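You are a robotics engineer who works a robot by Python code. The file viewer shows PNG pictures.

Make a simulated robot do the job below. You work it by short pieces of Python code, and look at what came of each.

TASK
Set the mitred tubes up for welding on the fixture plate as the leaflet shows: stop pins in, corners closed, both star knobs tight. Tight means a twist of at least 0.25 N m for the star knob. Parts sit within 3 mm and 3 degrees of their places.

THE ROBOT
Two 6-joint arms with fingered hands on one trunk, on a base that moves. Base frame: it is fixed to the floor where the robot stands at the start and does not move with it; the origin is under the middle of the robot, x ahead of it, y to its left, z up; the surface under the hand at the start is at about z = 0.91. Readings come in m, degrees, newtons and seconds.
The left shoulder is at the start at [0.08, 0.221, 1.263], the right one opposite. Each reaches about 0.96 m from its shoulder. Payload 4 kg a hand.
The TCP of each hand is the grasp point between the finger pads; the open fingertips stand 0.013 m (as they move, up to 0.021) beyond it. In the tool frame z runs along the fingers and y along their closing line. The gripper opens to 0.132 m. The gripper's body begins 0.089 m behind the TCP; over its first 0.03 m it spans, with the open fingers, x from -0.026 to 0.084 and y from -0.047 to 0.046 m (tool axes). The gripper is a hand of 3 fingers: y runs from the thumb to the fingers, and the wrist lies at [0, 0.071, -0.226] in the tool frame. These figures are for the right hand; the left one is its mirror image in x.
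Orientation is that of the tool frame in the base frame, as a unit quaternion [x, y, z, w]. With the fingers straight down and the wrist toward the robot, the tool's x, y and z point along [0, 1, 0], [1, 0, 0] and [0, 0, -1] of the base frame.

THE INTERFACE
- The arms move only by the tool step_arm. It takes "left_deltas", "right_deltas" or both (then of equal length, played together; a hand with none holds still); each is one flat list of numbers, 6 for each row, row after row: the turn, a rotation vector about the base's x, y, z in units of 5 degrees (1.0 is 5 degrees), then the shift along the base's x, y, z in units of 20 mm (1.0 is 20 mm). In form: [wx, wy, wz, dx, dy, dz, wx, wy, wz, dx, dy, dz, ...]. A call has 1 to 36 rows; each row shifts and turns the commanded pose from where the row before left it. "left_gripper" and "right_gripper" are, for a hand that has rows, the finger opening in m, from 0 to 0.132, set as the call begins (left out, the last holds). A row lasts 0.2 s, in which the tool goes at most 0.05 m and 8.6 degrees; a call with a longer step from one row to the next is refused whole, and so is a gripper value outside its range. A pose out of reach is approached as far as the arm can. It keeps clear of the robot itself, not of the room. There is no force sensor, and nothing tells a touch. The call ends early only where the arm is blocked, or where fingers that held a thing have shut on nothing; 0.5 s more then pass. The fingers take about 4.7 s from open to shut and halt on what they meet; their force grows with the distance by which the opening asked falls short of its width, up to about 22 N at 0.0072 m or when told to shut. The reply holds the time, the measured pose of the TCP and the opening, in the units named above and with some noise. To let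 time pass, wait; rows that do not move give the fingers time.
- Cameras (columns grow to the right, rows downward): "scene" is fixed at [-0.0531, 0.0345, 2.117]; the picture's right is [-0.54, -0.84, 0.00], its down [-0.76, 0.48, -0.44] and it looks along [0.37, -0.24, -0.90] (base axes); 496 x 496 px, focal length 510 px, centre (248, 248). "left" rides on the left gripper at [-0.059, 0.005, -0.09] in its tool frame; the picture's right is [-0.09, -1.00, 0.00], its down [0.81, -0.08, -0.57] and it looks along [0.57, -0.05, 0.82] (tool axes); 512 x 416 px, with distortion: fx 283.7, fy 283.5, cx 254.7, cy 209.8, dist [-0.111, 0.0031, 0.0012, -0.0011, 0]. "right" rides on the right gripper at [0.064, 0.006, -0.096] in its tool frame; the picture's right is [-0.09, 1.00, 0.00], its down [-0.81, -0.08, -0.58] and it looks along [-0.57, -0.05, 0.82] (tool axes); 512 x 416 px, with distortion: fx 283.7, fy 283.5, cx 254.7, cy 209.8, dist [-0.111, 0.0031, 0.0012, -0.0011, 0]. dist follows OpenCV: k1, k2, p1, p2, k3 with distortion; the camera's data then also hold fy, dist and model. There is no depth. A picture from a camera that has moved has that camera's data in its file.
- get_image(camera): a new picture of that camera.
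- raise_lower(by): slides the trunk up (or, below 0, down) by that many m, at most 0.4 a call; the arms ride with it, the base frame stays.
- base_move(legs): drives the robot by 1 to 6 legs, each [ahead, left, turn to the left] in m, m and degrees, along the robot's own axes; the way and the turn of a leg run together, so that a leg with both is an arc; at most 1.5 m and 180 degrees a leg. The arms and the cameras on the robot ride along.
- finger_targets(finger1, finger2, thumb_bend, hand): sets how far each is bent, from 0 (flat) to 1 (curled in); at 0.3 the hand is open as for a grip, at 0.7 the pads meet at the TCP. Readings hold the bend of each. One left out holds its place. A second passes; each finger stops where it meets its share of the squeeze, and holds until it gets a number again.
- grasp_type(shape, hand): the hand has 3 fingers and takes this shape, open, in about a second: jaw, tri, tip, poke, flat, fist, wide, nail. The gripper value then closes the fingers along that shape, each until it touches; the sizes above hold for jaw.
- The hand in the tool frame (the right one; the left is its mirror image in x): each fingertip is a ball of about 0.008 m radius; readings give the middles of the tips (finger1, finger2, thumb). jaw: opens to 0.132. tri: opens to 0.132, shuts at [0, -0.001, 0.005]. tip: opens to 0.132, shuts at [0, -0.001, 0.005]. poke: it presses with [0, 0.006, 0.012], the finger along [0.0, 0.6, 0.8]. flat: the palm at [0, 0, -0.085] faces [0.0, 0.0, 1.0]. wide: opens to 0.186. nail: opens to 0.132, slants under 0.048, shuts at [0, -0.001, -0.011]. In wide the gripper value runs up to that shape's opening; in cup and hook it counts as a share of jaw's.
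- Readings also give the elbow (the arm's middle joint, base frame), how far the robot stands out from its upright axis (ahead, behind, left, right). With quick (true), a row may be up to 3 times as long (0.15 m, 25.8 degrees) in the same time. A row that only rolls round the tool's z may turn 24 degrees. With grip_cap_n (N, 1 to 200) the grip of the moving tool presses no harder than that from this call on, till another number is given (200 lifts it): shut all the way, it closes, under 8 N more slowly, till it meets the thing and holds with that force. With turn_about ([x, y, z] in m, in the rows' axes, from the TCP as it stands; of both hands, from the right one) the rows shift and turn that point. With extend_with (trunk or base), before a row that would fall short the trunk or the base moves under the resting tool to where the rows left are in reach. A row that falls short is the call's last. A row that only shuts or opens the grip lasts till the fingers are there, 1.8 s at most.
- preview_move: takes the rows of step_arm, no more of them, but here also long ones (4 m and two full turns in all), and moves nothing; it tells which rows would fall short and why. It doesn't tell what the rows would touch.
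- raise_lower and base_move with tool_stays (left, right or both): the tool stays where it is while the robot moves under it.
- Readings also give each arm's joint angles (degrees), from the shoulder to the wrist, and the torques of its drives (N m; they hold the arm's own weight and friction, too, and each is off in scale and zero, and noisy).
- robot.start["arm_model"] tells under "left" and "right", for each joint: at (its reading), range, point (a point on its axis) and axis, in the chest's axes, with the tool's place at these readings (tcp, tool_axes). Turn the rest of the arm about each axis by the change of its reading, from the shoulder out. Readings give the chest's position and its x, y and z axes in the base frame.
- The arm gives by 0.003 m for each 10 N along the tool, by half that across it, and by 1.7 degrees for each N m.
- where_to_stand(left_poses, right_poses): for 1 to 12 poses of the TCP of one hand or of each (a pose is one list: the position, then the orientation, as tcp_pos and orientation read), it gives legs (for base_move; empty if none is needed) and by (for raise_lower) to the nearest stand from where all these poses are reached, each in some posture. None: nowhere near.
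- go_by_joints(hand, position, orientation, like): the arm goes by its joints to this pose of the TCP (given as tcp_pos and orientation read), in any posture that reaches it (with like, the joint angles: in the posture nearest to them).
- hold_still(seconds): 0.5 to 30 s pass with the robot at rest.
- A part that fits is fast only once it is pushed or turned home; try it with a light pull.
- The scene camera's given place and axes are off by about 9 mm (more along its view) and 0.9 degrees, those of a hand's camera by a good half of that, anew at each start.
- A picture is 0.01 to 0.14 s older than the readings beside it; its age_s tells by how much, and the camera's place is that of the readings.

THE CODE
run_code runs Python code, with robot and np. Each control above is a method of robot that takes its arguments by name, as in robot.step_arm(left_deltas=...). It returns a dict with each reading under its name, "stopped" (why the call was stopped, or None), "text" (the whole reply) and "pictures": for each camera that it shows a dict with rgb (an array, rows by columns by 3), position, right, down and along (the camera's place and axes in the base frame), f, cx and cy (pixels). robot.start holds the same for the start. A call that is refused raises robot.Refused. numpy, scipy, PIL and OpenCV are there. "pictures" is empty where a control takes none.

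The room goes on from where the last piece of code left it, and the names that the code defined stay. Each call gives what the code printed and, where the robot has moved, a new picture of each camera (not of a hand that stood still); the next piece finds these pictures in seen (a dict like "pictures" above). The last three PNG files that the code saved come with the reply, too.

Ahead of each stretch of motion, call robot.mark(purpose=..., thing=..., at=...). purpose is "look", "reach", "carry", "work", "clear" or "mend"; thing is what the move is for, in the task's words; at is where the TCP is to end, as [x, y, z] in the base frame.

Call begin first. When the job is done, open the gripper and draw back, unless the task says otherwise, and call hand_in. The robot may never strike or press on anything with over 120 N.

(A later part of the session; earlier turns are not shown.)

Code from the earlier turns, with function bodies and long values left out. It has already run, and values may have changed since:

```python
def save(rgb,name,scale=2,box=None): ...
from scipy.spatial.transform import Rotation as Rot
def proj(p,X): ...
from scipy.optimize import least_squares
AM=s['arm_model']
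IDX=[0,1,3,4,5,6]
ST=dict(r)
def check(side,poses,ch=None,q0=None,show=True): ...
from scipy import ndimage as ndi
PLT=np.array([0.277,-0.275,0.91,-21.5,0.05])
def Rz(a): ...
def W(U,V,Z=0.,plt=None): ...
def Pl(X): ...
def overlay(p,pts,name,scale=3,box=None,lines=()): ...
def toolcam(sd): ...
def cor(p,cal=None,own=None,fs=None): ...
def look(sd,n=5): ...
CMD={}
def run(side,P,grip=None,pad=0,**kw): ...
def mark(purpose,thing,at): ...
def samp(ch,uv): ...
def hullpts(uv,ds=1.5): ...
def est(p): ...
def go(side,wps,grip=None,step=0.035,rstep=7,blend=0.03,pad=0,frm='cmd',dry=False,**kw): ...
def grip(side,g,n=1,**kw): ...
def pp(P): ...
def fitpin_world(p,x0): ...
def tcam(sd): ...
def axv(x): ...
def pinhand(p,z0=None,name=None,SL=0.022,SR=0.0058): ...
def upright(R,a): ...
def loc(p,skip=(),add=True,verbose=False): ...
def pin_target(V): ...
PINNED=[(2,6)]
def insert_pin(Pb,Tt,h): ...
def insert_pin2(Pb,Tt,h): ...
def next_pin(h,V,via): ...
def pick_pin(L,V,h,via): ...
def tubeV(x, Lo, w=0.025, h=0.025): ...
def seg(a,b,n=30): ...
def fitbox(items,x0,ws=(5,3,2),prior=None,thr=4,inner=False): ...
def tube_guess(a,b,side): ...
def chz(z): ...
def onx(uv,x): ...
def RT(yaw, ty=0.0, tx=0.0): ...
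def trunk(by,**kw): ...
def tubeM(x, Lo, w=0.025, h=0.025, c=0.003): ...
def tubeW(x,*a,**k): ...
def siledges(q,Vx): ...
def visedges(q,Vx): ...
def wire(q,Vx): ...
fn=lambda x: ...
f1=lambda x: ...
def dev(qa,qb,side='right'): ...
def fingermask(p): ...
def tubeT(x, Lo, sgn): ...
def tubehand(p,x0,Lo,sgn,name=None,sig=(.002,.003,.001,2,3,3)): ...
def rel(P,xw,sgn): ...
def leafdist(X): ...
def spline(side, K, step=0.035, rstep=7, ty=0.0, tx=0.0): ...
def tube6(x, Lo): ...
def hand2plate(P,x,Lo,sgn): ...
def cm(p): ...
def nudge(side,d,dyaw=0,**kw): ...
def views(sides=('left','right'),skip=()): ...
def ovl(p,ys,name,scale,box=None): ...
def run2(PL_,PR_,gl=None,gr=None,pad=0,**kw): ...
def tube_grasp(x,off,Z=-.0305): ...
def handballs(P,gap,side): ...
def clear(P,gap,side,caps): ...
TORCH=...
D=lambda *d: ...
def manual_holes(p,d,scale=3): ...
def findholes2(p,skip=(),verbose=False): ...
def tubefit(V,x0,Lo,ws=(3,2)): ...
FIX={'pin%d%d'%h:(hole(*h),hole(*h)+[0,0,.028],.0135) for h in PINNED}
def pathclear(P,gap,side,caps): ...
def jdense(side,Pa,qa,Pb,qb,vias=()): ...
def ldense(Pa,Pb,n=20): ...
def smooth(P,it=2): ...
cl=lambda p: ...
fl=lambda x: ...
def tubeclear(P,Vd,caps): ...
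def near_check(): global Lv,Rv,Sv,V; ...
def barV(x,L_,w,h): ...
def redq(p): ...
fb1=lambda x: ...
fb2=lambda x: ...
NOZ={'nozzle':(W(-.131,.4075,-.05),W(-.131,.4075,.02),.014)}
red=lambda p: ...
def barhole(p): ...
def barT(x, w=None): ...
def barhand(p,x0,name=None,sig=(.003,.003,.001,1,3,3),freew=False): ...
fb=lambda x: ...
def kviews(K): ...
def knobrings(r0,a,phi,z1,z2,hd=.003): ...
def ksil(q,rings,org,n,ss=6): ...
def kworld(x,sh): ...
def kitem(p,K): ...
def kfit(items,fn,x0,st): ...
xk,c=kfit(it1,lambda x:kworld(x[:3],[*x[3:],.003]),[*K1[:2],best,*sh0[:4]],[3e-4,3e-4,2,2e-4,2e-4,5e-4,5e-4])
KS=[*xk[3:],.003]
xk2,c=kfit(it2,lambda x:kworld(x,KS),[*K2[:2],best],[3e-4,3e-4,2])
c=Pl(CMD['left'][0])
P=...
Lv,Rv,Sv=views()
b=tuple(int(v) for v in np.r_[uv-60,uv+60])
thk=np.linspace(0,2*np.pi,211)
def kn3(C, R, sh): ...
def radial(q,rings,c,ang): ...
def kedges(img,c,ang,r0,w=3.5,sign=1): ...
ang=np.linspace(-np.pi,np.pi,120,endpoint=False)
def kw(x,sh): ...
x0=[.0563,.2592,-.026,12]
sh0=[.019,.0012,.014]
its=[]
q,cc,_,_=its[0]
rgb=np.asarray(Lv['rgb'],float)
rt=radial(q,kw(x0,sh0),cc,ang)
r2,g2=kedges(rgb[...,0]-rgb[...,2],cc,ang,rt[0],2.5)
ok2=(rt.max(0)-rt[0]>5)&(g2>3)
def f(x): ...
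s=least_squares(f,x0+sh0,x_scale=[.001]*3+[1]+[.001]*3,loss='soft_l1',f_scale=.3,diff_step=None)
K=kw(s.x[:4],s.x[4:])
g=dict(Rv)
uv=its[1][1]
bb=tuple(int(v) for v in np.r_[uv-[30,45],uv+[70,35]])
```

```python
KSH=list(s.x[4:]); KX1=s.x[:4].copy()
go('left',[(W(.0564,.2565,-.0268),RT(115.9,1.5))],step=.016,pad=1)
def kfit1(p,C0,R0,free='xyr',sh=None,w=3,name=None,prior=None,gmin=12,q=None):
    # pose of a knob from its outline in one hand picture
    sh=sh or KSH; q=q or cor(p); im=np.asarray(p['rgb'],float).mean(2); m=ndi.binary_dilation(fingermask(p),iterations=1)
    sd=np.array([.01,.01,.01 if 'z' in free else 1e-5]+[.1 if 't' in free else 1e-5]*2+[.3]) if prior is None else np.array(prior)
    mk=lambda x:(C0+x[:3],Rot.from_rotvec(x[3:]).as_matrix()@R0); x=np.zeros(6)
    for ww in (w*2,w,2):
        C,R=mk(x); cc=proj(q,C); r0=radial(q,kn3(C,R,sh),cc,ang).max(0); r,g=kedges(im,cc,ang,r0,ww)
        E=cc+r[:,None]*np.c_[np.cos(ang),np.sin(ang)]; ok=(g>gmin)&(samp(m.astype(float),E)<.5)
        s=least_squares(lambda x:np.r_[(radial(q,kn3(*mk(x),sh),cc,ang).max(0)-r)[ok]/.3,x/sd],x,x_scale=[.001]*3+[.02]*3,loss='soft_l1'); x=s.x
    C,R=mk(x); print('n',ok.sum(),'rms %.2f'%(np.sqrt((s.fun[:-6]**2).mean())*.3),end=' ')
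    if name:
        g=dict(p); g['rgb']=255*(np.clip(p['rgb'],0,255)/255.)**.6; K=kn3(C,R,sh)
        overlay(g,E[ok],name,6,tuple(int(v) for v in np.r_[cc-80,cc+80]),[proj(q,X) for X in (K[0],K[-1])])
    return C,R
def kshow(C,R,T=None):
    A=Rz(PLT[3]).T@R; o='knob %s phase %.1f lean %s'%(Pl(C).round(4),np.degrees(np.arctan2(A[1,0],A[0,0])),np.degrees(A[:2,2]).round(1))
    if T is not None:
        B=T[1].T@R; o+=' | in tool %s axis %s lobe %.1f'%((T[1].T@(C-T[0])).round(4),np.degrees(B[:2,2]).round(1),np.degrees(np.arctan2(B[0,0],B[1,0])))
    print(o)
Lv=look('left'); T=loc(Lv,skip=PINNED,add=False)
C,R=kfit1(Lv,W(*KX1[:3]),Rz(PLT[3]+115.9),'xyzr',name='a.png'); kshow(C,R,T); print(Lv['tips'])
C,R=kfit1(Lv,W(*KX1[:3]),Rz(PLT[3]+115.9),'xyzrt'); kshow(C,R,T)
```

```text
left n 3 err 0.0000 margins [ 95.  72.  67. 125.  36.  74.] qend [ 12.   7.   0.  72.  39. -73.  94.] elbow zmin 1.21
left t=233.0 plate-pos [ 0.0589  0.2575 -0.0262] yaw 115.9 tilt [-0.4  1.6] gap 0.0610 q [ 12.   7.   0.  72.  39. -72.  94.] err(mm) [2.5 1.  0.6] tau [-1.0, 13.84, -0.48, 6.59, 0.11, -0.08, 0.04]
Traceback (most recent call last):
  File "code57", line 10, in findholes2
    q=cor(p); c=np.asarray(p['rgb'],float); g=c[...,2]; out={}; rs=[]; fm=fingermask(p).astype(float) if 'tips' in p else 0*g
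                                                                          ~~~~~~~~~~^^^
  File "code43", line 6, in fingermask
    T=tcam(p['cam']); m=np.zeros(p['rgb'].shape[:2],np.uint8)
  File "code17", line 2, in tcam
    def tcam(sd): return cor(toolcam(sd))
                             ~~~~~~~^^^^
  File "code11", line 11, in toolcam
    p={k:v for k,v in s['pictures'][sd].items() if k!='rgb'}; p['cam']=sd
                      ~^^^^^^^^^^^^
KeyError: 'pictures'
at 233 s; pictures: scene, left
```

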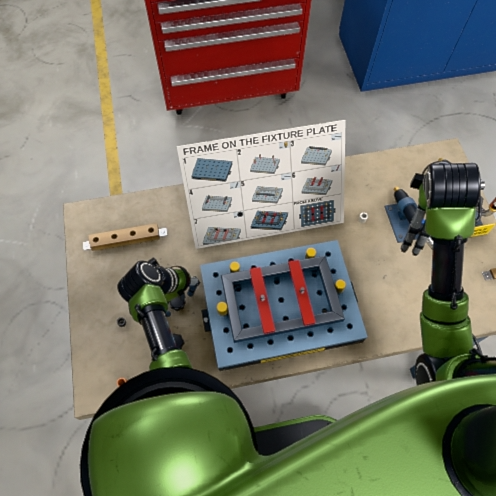

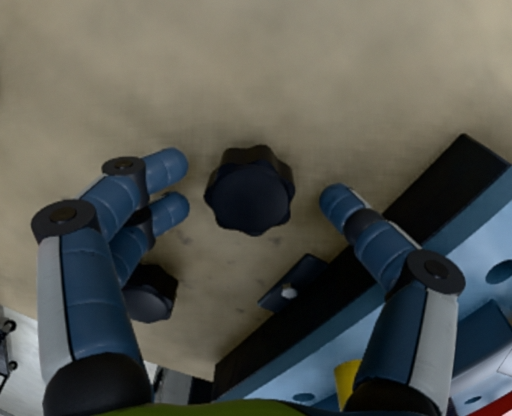

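```python
s=robot.start
_TC={sd:toolcam(sd) for sd in('left','right')}
def toolcam(sd): return dict(_TC[sd])
print(tcam('left')['position'])
Lv=look('left'); T=loc(Lv,skip=PINNED,add=False)
C,R=kfit1(Lv,W(*KX1[:3]),Rz(PLT[3]+115.9),'xyzr',name='a.png'); kshow(C,R,T); print(Lv['tips'])
C,R=kfit1(Lv,W(*KX1[:3]),Rz(PLT[3]+115.9),'xyzrt'); kshow(C,R,T)
```

```text
[-0.0699  0.0061 -0.1082]
1 holes rms 0.01 own [-0.   -0.05  0.04] [-1.4  0.4  0.5] pos [ 0.0563  0.2576 -0.0271] yaw 115.92 tilt [-0.46  1.62]
n 120 rms 0.27 knob [ 0.0567  0.2589 -0.0248] phase 116.0 lean [0. 0.] | in tool [-0.0009  0.0011 -0.0023] axis [-0.3  1.7] lobe 0.1
[[-0.0117  0.0382  0.0049]
 [ 0.0117  0.0382  0.0052]
 [ 0.0002 -0.0404  0.004 ]]
n 120 rms 0.27 knob [ 0.0568  0.259  -0.0248] phase 116.0 lean [0.3 0.3] | in tool [-0.001   0.0011 -0.0023] axis [-0.7  1.7] lobe 0.0
at 233 s; pictures: a.png
```

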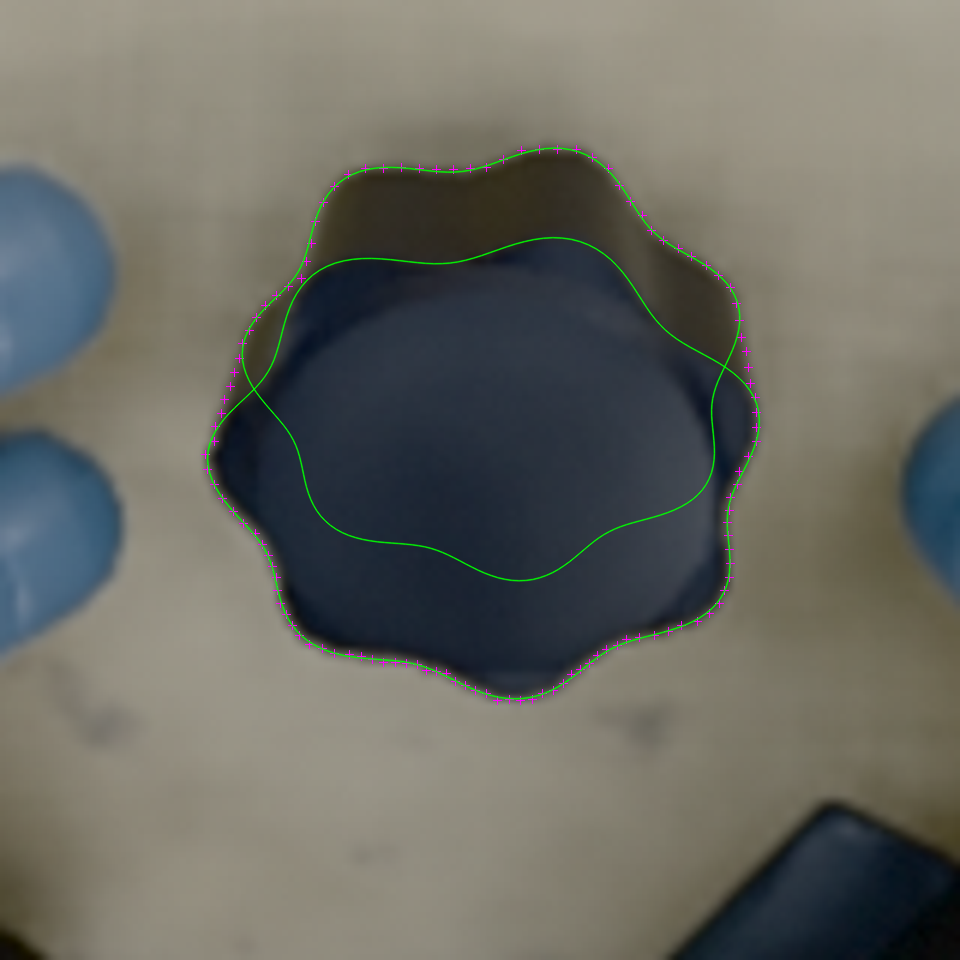

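```python
grip('left',.02,grip_cap_n=12)
Lv=look('left'); T=loc(Lv,skip=PINNED,add=False)
C,R=kfit1(Lv,C,R,'xyzrt',name='a.png'); kshow(C,R,T); print(Lv['tips'])
```

```text
left t=234.1 plate-pos [ 0.059   0.2577 -0.0266] yaw 115.9 tilt [-0.4  1.6] gap 0.0340 q [ 12.   7.   0.  72.  39. -72.  94.] err(mm) [2.6 1.2 0.2] tau [0.01, 14.57, -0.76, 6.92, 0.19, -0.13, -0.04]
[[-0.0121, 0.025, 0.0055], [0.012, 0.0246, 0.0055], [-0.0001, -0.0246, 0.004]]
1 holes rms 0.01 own [ 0.   -0.05  0.03] [-1.2  0.3  0.5] pos [ 0.0567  0.2576 -0.0276] yaw 115.92 tilt [-0.46  1.62]
n 76 rms 0.25 knob [ 0.0572  0.2588 -0.0246] phase 114.3 lean [0.8 0.4] | in tool [-0.001   0.0009 -0.0031] axis [-1.2  1.6] lobe -1.6
[[-0.0121  0.025   0.0055]
 [ 0.012   0.0246  0.0055]
 [-0.0001 -0.0246  0.004 ]]
at 234 s; pictures: scene, left, a.png
```

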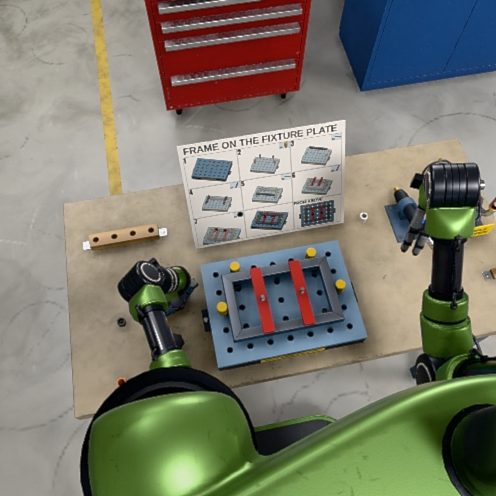

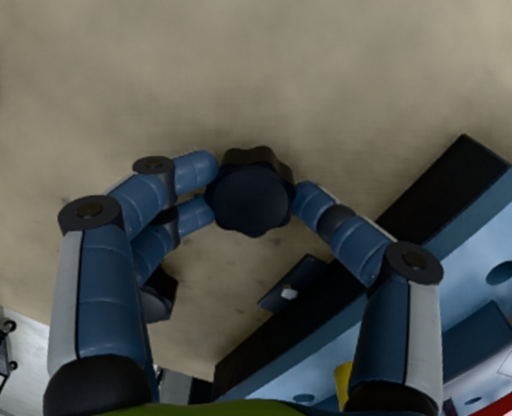

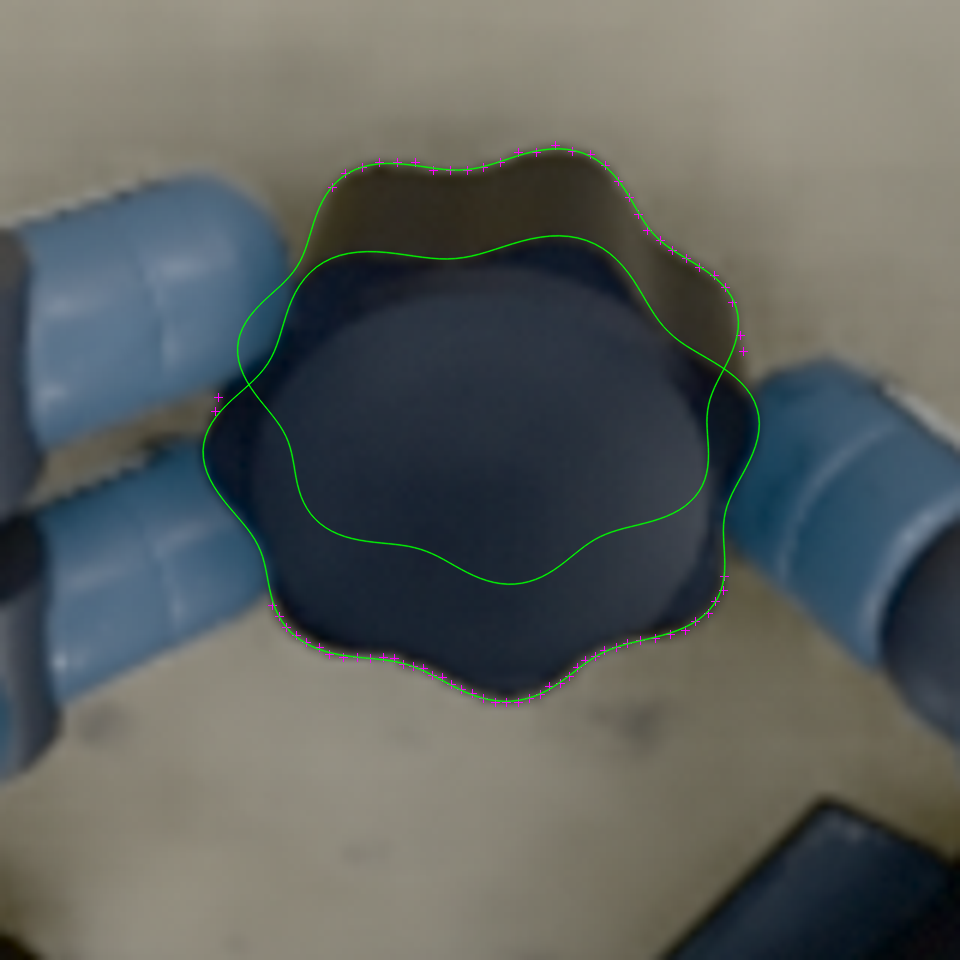

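```python
KC,KR=T[1].T@(C-T[0]),T[1].T@R
c=Pl(CMD['left'][0])
tg=Pl(W(0,-.05,.060)-RT(130,1.5)@np.array([-.0008,.0005,.021])); print(tg)
P=spline('left',[(c[0],c[1],c[2],115.9,1.5,0),(c[0],c[1]-.002,.01,116,1.5,0),(.048,.22,.078,118,1.5,0),(.024,.09,.112,124,1.5,0),(tg[0]+.004,tg[1]+.018,.103,129,1.5,0),(tg[0],tg[1],tg[2],130,1.5,0)])
assert check('left',P); pathclear(P,.034,'left',{**FIX,**TORCH,**NOZ})
mark('carry','star knob',W(tg[0],tg[1],.068))
run('left',P,pad=2)
Lv,Rv,Sv=views(); T=est(Lv)
C,R=kfit1(Lv,T[0]+T[1]@KC,T[1]@KR,'xyzrt',name='a.png',gmin=6); kshow(C,R,T); print(Lv['tips'])
uv=proj(cor(Rv),C); bb=tuple(int(v) for v in np.r_[uv-45,uv+45]); save(255*(np.clip(Rv['rgb'],0,255)/255.)**.6,'b.png',10,bb)
```

```text
[ 0.0001 -0.0513  0.081 ]
left n 13 err 0.0000 margins [ 72.  65.  42. 125.  32.   9.] qend [-35.   4.   0.  94.  11. -61. 163.] elbow zmin 1.21
{'studR': 0.0258} leaf 0.125
left t=237.5 plate-pos [ 0.0001 -0.0537  0.0814] yaw 130.3 tilt [-1.   1.2] gap 0.0341 q [-35.   4.   0.  95.  10. -61. 163.] err(mm) [ 0.  -2.3  0.4] tau [-0.01, 14.48, -0.79, 8.11, 0.0, 0.26, -0.09]
3 holes rms 0.06 own [0.02 0.01 0.05] [-0.8 -0.4 -0.2] pos [-0.0007 -0.0523  0.0818] yaw 130.08 tilt [-0.85  1.15]
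4 holes rms 0.08 own [ 0.02  0.09 -0.13] [ 0.2 -0.3 -1. ] pos [ 0.0208 -0.2739  0.2912] yaw 150.10 tilt [-0.28 -0.01]
n 54 rms 0.83 knob [ 0.0005 -0.05    0.0892] phase 129.8 lean [-3.1  3.2] | in tool [-0.0024  0.0013 -0.0074] axis [0.2 5.9] lobe -0.3
[[-0.0121  0.025   0.0055]
 [ 0.012   0.0246  0.0055]
 [-0.0001 -0.0246  0.004 ]]
at 237 s; pictures: scene, left, a.png, b.png
```

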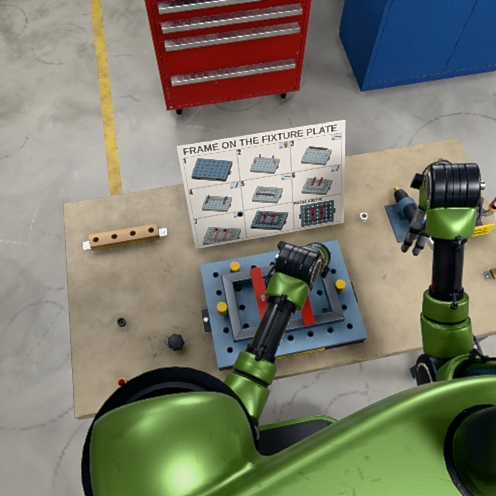

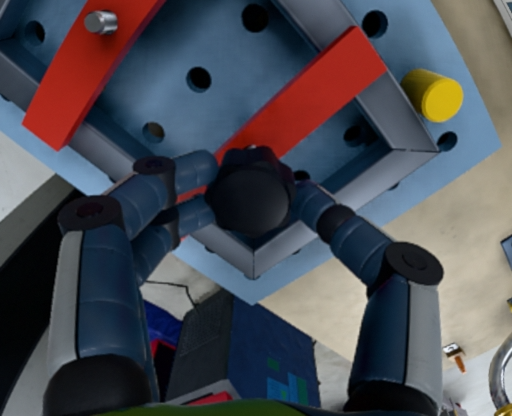

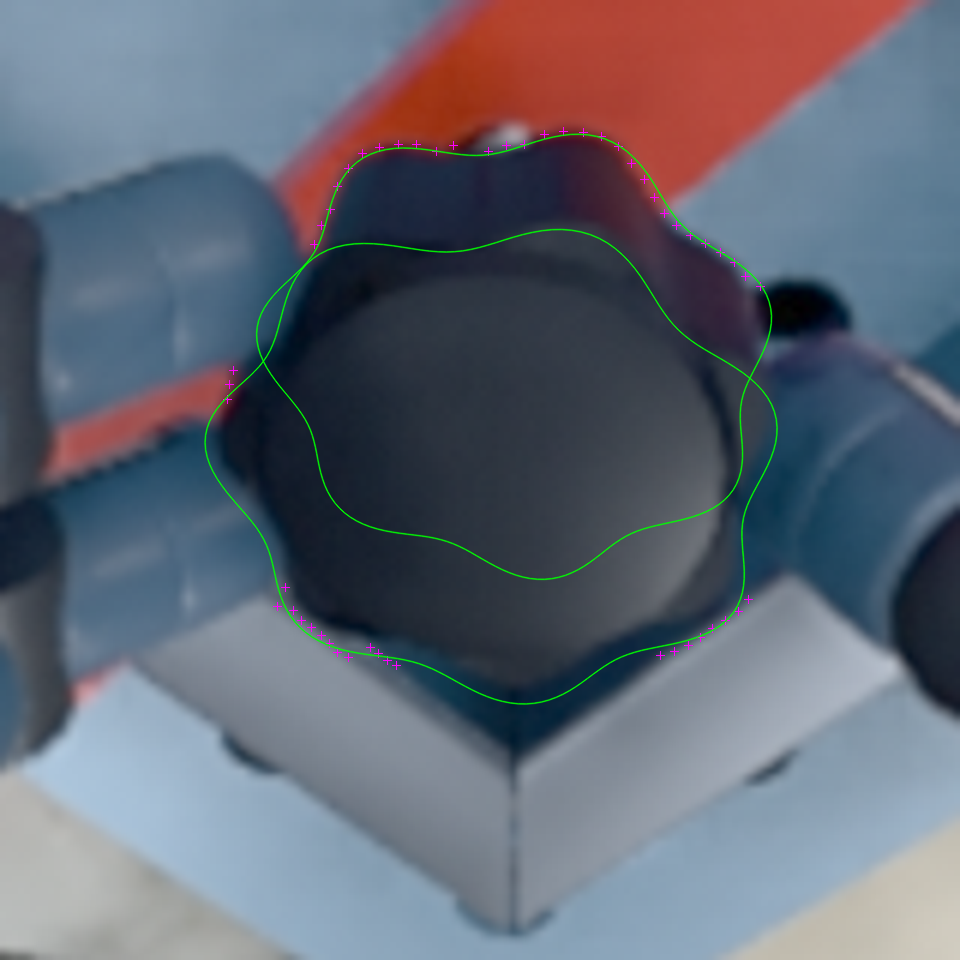

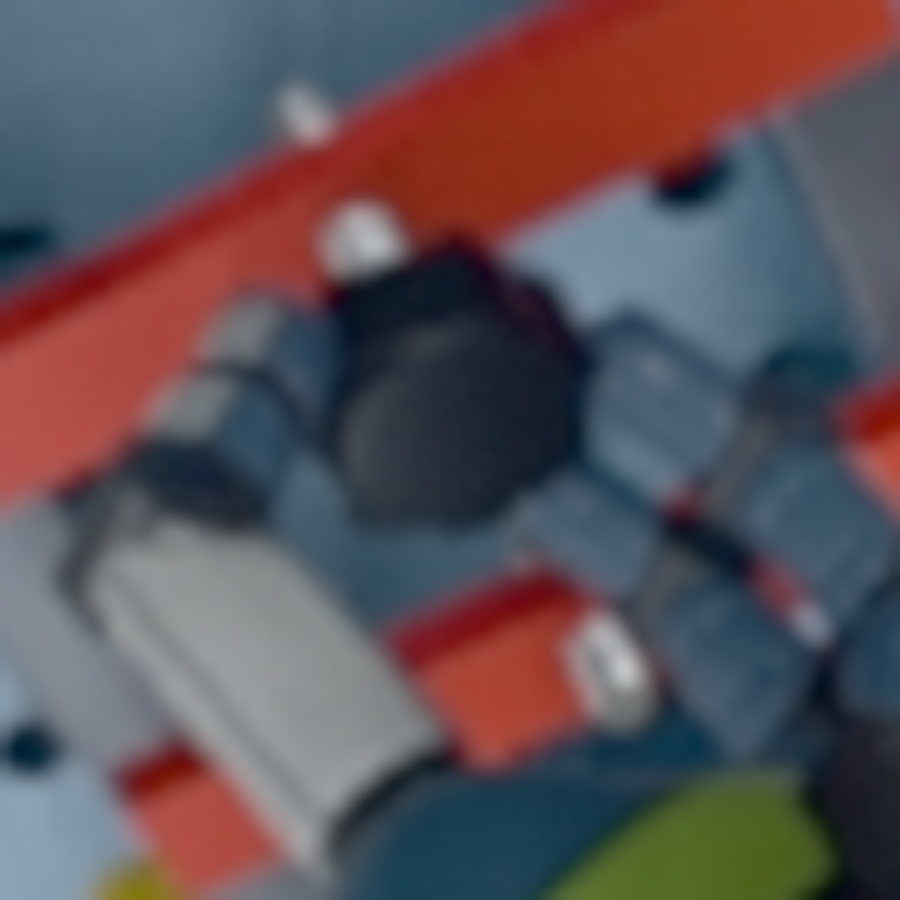

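```python
def gam(p,e=.6):
    g=dict(p); g['rgb']=255*(np.clip(p['rgb'],0,255)/255.)**e; return g
def ringW(U,V,Z,r): return np.array([W(U+r*np.cos(t),V+r*np.sin(t),Z) for t in np.linspace(0,2*np.pi,41)])
C,R=T[0]+T[1]@KC,T[1]@KR; kshow(C,R,T); print('hub bottom',Pl(C-R[:,2]*.024))
def kov(p,C,R,name,sc,box,studs=(-.05,.05)):
    q=cor(p); K=kn3(C,R,KSH); L=[proj(q,X) for X in (K[0],K[-1])]
    for v in studs: L+=[proj(q,ringW(0,v,.051,.0042)),proj(q,ringW(0,v,.037,.0055))]
    overlay(gam(p),[],name,sc,box,L)
kov(Lv,C,R,'a.png',8,(190,125,310,245)); kov(Lv,C,R,'c.png',12,(65,0,145,60)); kov(Rv,C,R,'b.png',10,bb)
print(Lv['holes'])
```

```text
knob [-0.0004 -0.0511  0.0849] phase 128.4 lean [0.7 0.9] | in tool [-0.001   0.0009 -0.0031] axis [-1.2  1.6] lobe -1.6
hub bottom [-0.0007 -0.0514  0.0609]
{(0, 6): array([446.7042, 141.1603]), (2, 3): array([198.3312,  79.4224]), (3, 3): array([153.0736, 132.492 ])}
at 237 s; pictures: a.png, c.png, b.png
```

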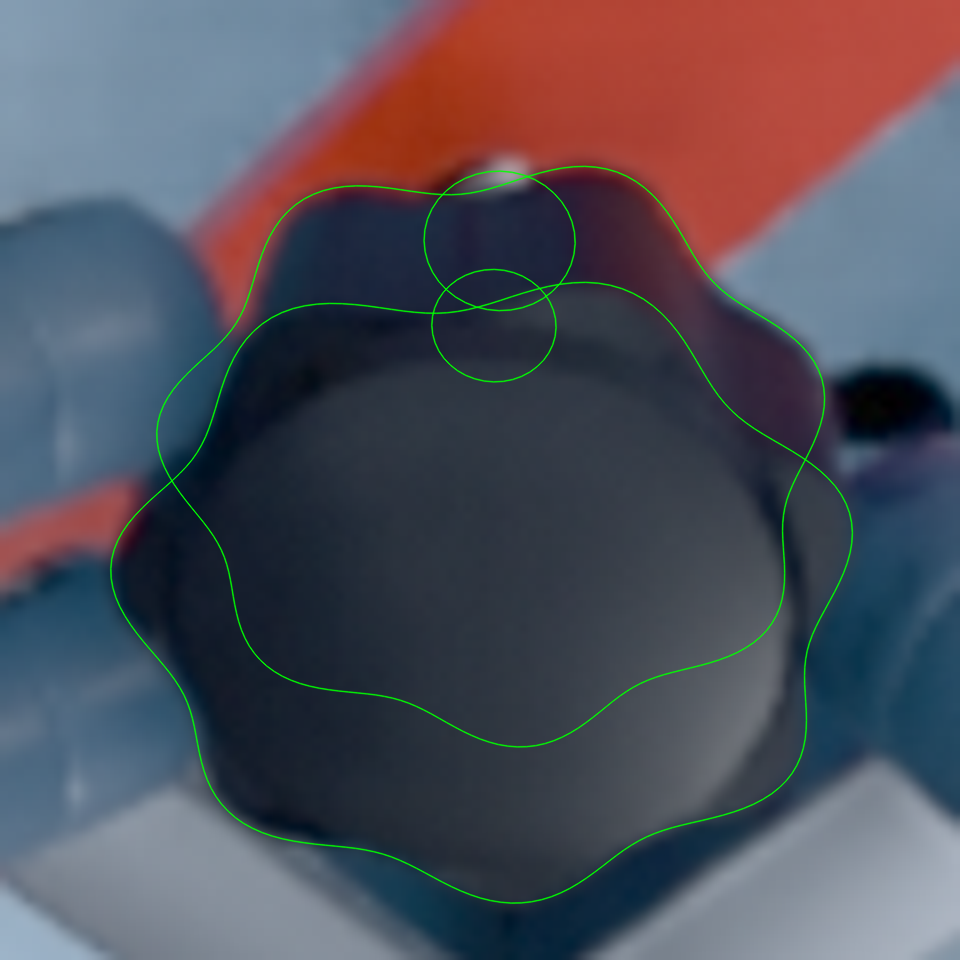

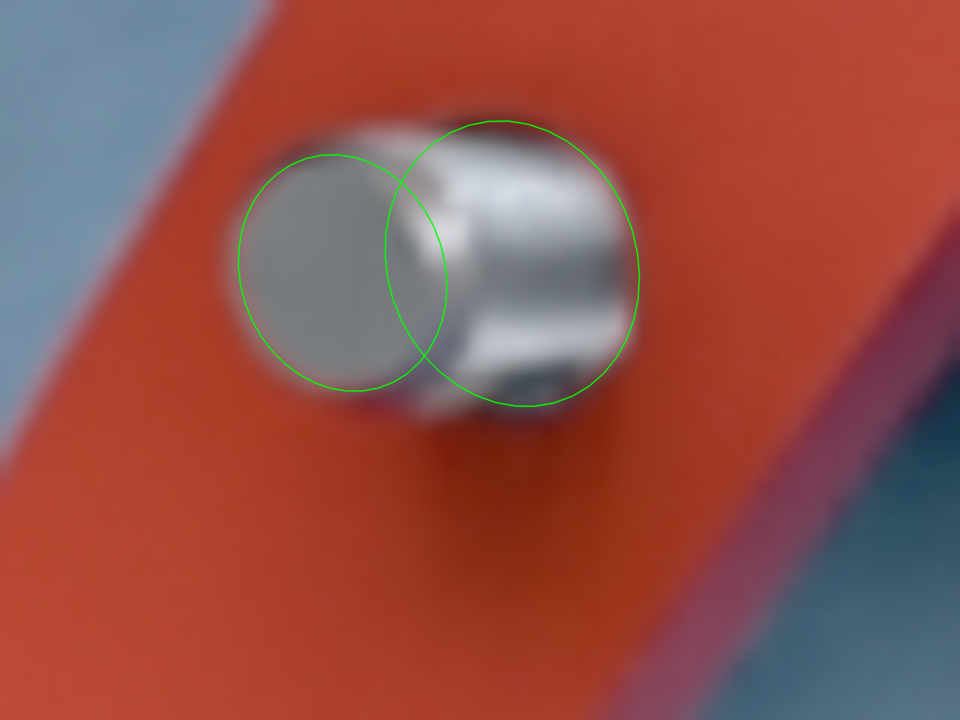

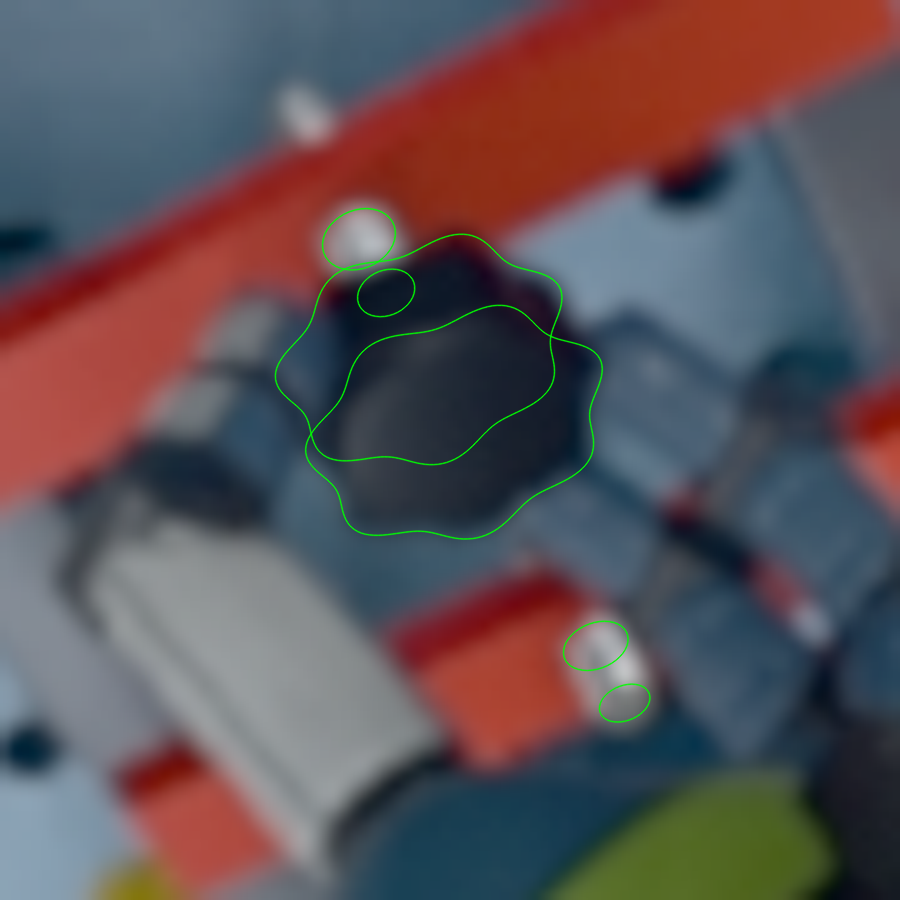

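```python
def cedges(rgb,c,ang,r0,w):
    t=np.arange(-w-.5,w+.51,.1); P=c+(r0[:,None]+t)[...,None]*np.c_[np.cos(ang),np.sin(ang)][:,None]
    G=np.array([np.gradient(ndi.gaussian_filter1d(ndi.map_coordinates(rgb[...,k],[P[...,1],P[...,0]],order=3,mode='nearest'),3,axis=1,mode='nearest'),axis=1)*10 for k in range(3)])
    g=np.sqrt((G**2).mean(0))*(G.sum(0)>0); i=g.argmax(1); return r0+t[i],g.max(1)*((i>6)&(i<len(t)-7))
def kfit2(p,C0,R0,sd=(.002,.002,.002,.03,.03,.1),ws=(3,2,1.5),name=None,gmin=5,q=None):
    q=q or cor(p); im=np.asarray(p['rgb'],float); m=ndi.binary_dilation(fingermask(p),iterations=1); sd=np.array(sd)
    mk=lambda x:(C0+x[:3],Rot.from_rotvec(x[3:]).as_matrix()@R0); x=np.zeros(6)
    for ww in ws:
        C,R=mk(x); cc=proj(q,C); r0=radial(q,kn3(C,R,KSH),cc,ang).max(0); r,g=cedges(im,cc,ang,r0,ww)
        E=cc+r[:,None]*np.c_[np.cos(ang),np.sin(ang)]; ok=(g>gmin)&(samp(m.astype(float),E)<.5)
        ss=least_squares(lambda x:np.r_[(radial(q,kn3(*mk(x),KSH),cc,ang).max(0)-r)[ok]/.4,x/sd],x,x_scale=[.001]*3+[.02]*3,loss='soft_l1'); x=ss.x
    C,R=mk(x); print('n',ok.sum(),'rms %.2f'%(np.sqrt((ss.fun[:-6]**2).mean())*.4),end=' ')
    if name:
        K=kn3(C,R,KSH); overlay(gam(p),E[ok],name,6,tuple(int(v) for v in np.r_[cc-75,cc+75]),[proj(q,X) for X in (K[0],K[-1])])
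    return C,R
print([k for k in ST if 'left' in k])
def avg(n=12,side='left'):
    o=[robot.get_image(camera='scene') for i in range(n)]
    kt=[k for k in o[0] if side in k and 'torq' in k][0]
    return dict(tau=np.mean([r[kt] for r in o],0),pos=np.mean([r[side+'_tcp_pos'] for r in o],0),R=Rot.from_quat([r[side+'_orientation'] for r in o]).mean().as_matrix(),q=np.mean([r[side+'_joint angles'] for r in o],0),sdt=np.std([r[kt] for r in o],0),sdp=np.std([r[side+'_tcp_pos'] for r in o],0))
C,R=kfit2(Lv,T[0]+T[1]@KC,T[1]@KR,name='a.png'); kshow(C,R,T); hb=Pl(C-R[:,2]*.024); print('hub bottom',hb)
try: A0=avg(); print(A0)
except Exception as e: print('avg',e)
nudge('left',[(.0005,.0016,-.008)],step=.006,pad=1)
Lv=look('left'); T=loc(Lv,skip=PINNED,add=False)
C,R=kfit2(Lv,T[0]+T[1]@KC,T[1]@KR,name='b.png'); kshow(C,R,T); hb=Pl(C-R[:,2]*.024); print('hub bottom',hb)
```

```text
['left_tcp_pos', 'left_orientation', 'left_finger_gap', 'left_shape', 'left_bend', 'left_fingertips', 'left_joint angles', 'left_joint torques', 'left_elbow', 'trunk travel left (down, up)', "left joints allow a turn about the tool's z of"]
n 46 rms 0.36 knob [-0.0001 -0.0509  0.085 ] phase 128.7 lean [1.9 2.1] | in tool [-0.0014  0.0008 -0.0032] axis [-2.9  1.8] lobe -1.4
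hub bottom [-0.0009 -0.0518  0.0611]
avg list index out of range
left n 2 err 0.0000 margins [ 73.  69.  53. 153.  54.   9.] qend [-34.   3.   0.  93.  11. -59. 162.] elbow zmin 1.21
left t=238.3 plate-pos [ 0.0004 -0.0501  0.0738] yaw 130.3 tilt [-0.9  1.1] gap 0.0341 q [-34.   3.   0.  94.  11. -59. 162.] err(mm) [-0.2 -0.4  0.8] tau [-0.22, 12.72, -1.38, 8.03, -0.08, 0.25, -0.11]
2 holes rms 0.05 own [-0.   -0.02  0.02] [-0.4  0.   0.8] pos [-0.0007 -0.0491  0.0731] yaw 130.01 tilt [-0.94  1.06]
n 57 rms 0.48 knob [-0.0002 -0.0479  0.0761] phase 129.1 lean [1.9 2. ] | in tool [-0.0012  0.0007 -0.003 ] axis [-2.7  1.7] lobe -1.0
hub bottom [-0.001  -0.0487  0.0522]
at 238 s; pictures: scene, left, a.png, b.png
```

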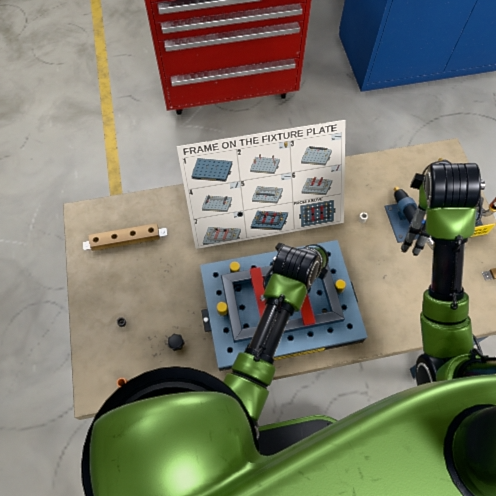

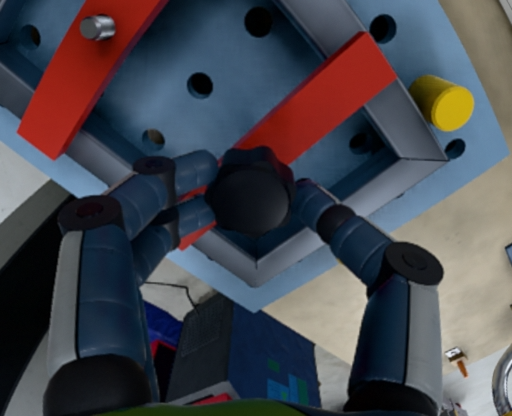

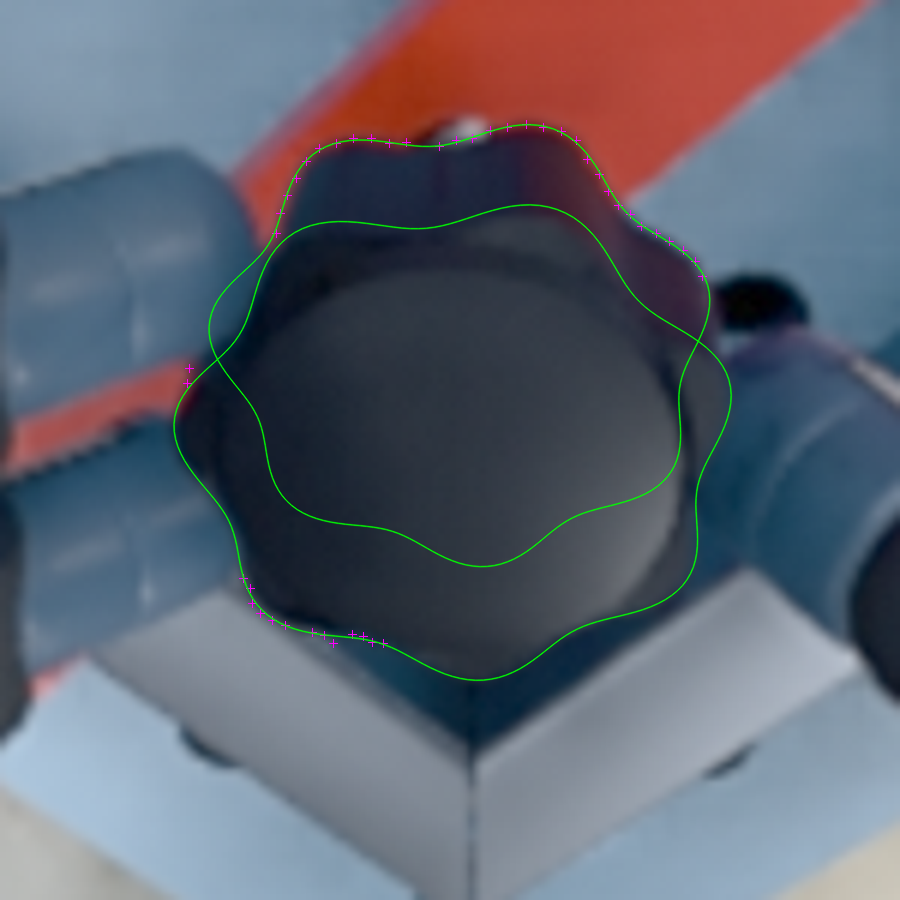

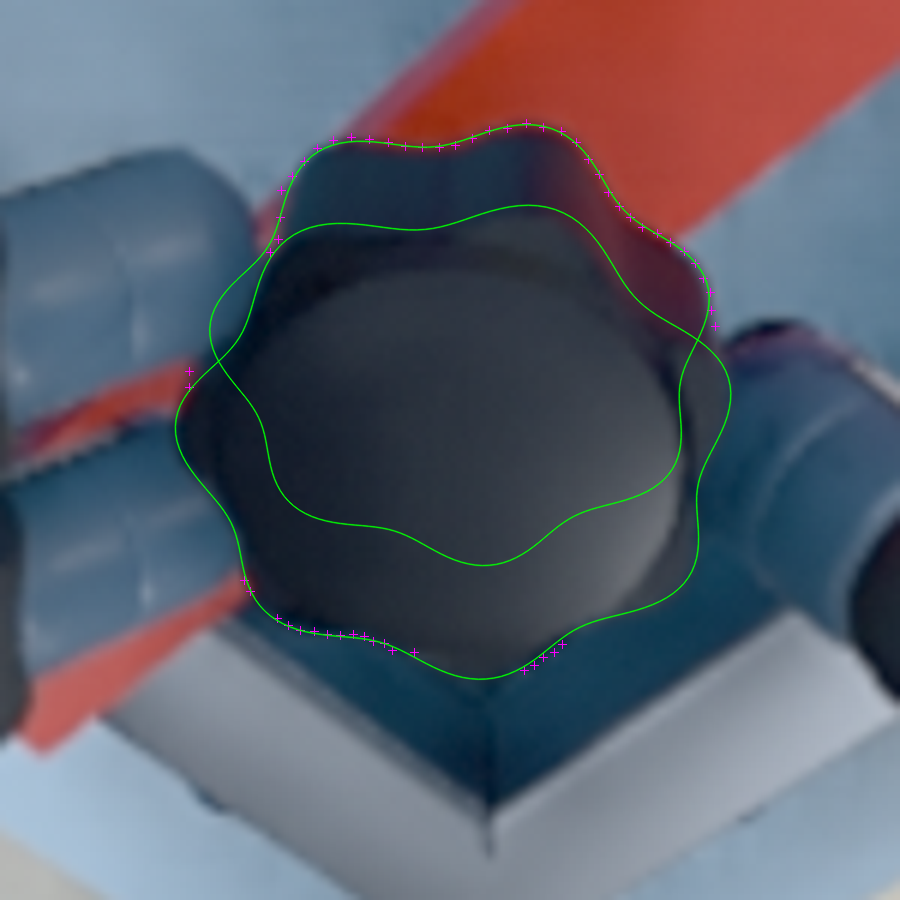

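```python
print(ST["left joints allow a turn about the tool's z of"], robot.get_image(camera='scene').keys())
def kstate(name=None,C0=None,R0=None,**kw):
    global Lv,T,C,R
    Lv=look('left'); T=loc(Lv,skip=PINNED,add=False)
    C,R=kfit2(Lv,T[0]+T[1]@KC if C0 is None else C0,T[1]@KR if R0 is None else R0,name=name,**kw); kshow(C,R,T); print('   hub bottom',Pl(C-R[:,2]*.024),'tips',Lv['tips'].ravel())
L0=Lv
nudge('left',[(.0007,-.001,-.0006),(.0007,-.001,-.005)],step=.0016,blend=.0004,pad=1)
kstate('a.png')
```

```text
[110.0, 0.0] dict_keys(['stopped', 'text', 'taken', 'pictures'])
left n 4 err 0.0000 margins [ 73.  69.  54. 153.  56.  10.] qend [-34.   4.   0.  92.  11. -59. 162.] elbow zmin 1.21
left t=239.3 plate-pos [ 0.0004 -0.0522  0.0698] yaw 130.1 tilt [-0.8  1.1] gap 0.0341 q [-34.   3.   0.  92.  11. -59. 162.] err(mm) [-0.9 -1.5  1.8] tau [-0.55, 14.57, -0.6, 7.66, -0.12, 0.29, 0.07]
2 holes rms 0.05 own [ 0.02 -0.01  0.03] [-0.3 -0.7  0.6] pos [ 0.0006 -0.0506  0.0687] yaw 130.12 tilt [-0.97  1.07]
n 55 rms 0.42 knob [ 0.0009 -0.0493  0.0717] phase 128.6 lean [1.1 1.5] | in tool [-0.0011  0.0009 -0.0031] axis [-1.7  1.9] lobe -1.5
   hub bottom [ 0.0005 -0.0499  0.0477] tips [-0.0121  0.025   0.0055  0.012   0.0246  0.0055 -0.0001 -0.0246  0.004 ]
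at 239 s; pictures: scene, left, a.png
```

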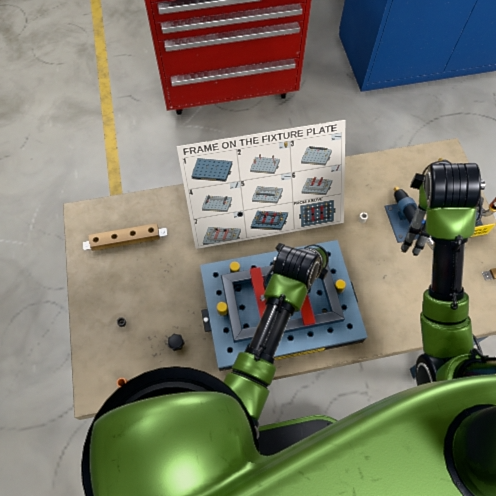

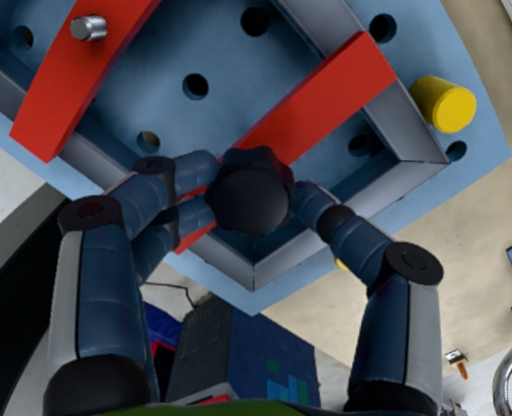

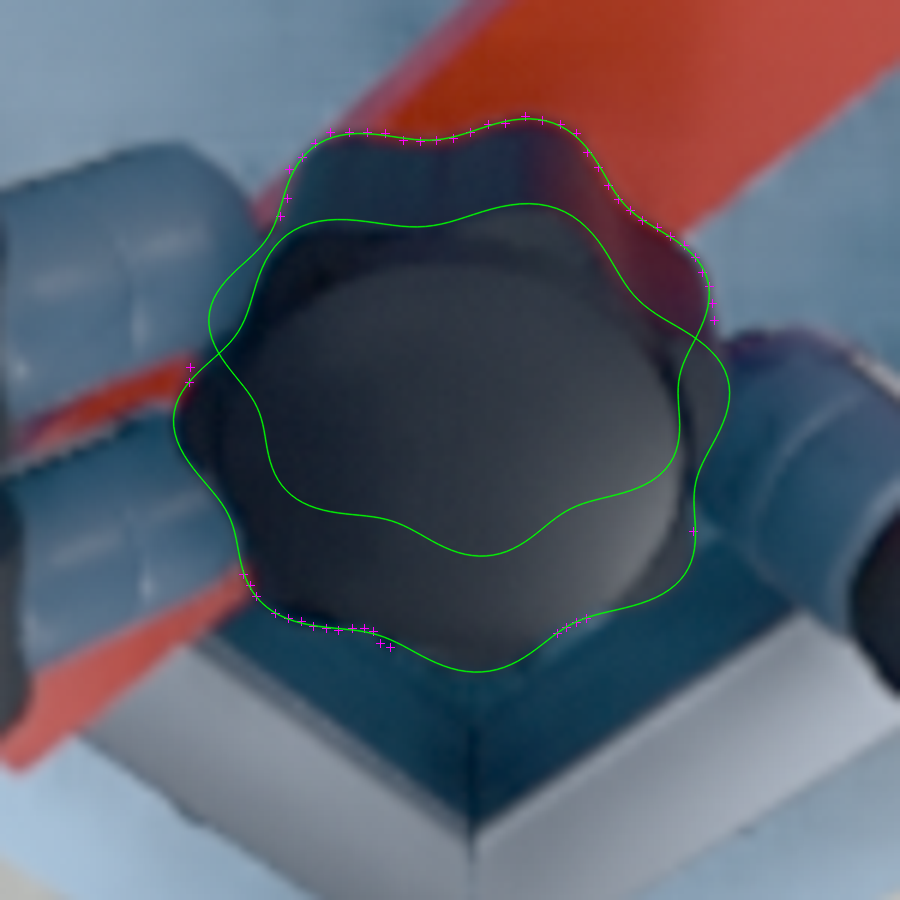

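```python
nudge('left',[(0,0,-.004)],step=.0015,pad=1)
kstate('a.png'); print(Pl(CMD['left'][0]))
```

```text
left n 3 err 0.0000 margins [ 73.  70.  55. 153.  56.  10.] qend [-34.   4.   0.  91.  11. -58. 162.] elbow zmin 1.21
left t=240.4 plate-pos [ 0.0008 -0.0513  0.0648] yaw 130.1 tilt [-0.8  1.1] gap 0.0336 q [-34.   3.   0.  92.  11. -58. 162.] err(mm) [-0.5 -0.6  0.8] tau [0.56, 13.12, -0.63, 6.93, -0.42, 0.17, -0.12]
1 holes rms 0.01 own [-0.   -0.02 -0.01] [-0.7  0.1 -0.1] pos [ 0.     -0.0506  0.0659] yaw 130.08 tilt [-0.88  1.17]
n 59 rms 0.40 knob [ 0.0005 -0.0499  0.069 ] phase 128.5 lean [ 0.8 -0.1] | in tool [-0.0008  0.0003 -0.0031] axis [-0.6  0.9] lobe -1.5
   hub bottom [ 0.0002 -0.0499  0.045 ] tips [-0.0116  0.024   0.0047  0.0116  0.0236  0.0048 -0.0001 -0.0246  0.004 ]
[ 0.0013 -0.0507  0.064 ]
at 240 s; pictures: scene, left, a.png
```

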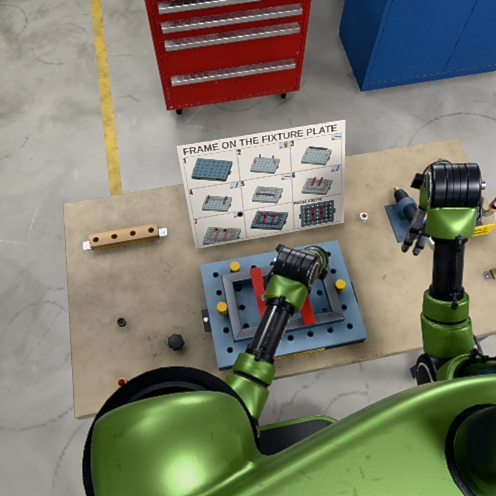

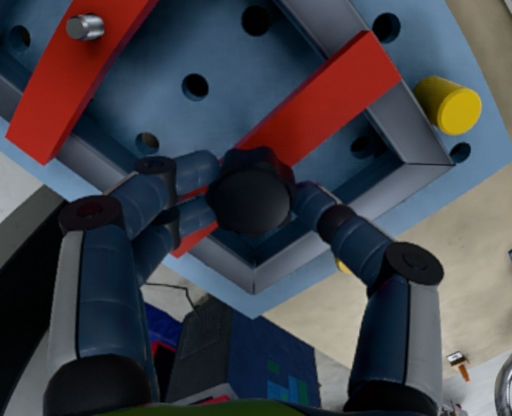

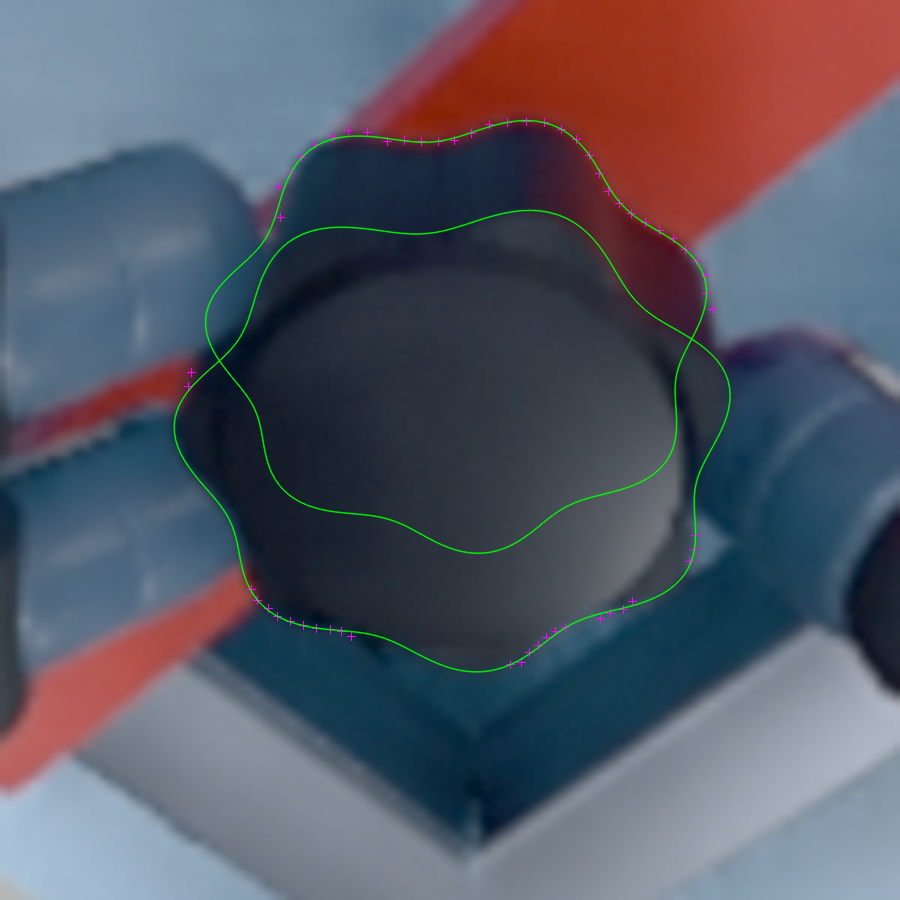

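```python
KT=np.array([-.0005,.0003,0]); OFF=np.array([.0009,-.0002,0]); TY=1.5
def kpose(v,yaw,z,off=None):
    Rr=RT(yaw,TY); o=OFF if off is None else off; return (W(o[0],v+o[1],z)-Rr@KT,Rr)
def arc(v,y0,y1,z1,dy=8.2,off=None):
    n=int(np.ceil(abs(y1-y0)/dy)); z0=Pl(CMD['left'][0])[2]; P=[kpose(v,y0+(y1-y0)*t,z0+(z1-z0)*t,off) for t in np.linspace(0,1,n+1)]
    dp=CMD['left'][0]-P[0][0]; r0=Rot.from_matrix(CMD['left'][1]@P[0][1].T).as_rotvec(); assert np.linalg.norm(dp)<.005 and np.linalg.norm(r0)<.05,(dp,r0)
    return [(p+dp*(1-t),Rot.from_rotvec(r0*(1-t)).as_matrix()@R_) for t,(p,R_) in zip(np.linspace(0,1,n+1),P)]
P=arc(-.05,130,27.1,.0637); assert check('left',P); pathclear(P,.034,'left',{k:v for k,v in FIX.items() if k!='studR'})
mark('work','star knob',P[-1][0])
run('left',P,pad=1)
kstate('a.png'); print(ST["left joints allow a turn about the tool's z of"])
```

```text
left n 13 err 0.0000 margins [ 73.  70.  56. 125.   5.  10.] qend [ -30.   19.    0.   71.   34. -110.   63.] elbow zmin 1.21
{} leaf 0.203
left t=243.5 plate-pos [-0.     -0.0498  0.0634] yaw 27.4 tilt [1.3 0.5] gap 0.0339 q [ -30.   18.    0.   72.   34. -110.   64.] err(mm) [-0.4  0.1 -0.3] tau [-0.03, 20.32, -1.27, 7.09, -0.19, -0.35, -0.03]
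4 holes rms 0.09 own [ 0.03 -0.05 -0.12] [-1.6  0.8  0.6] pos [-0.0001 -0.0495  0.0649] yaw 27.39 tilt [1.36 0.55]
n 79 rms 0.29 knob [ 0.     -0.0503  0.0676] phase 26.7 lean [ 0.8 -1.1] | in tool [-0.0008 -0.0002 -0.0027] axis [-1.5  1.7] lobe -0.7
   hub bottom [-0.0003 -0.0499  0.0436] tips [-0.0116  0.024   0.0047  0.0116  0.0236  0.0048  0.0015 -0.0259  0.0035]
[10.0, -110.0]
at 243 s; pictures: scene, left, a.png
```

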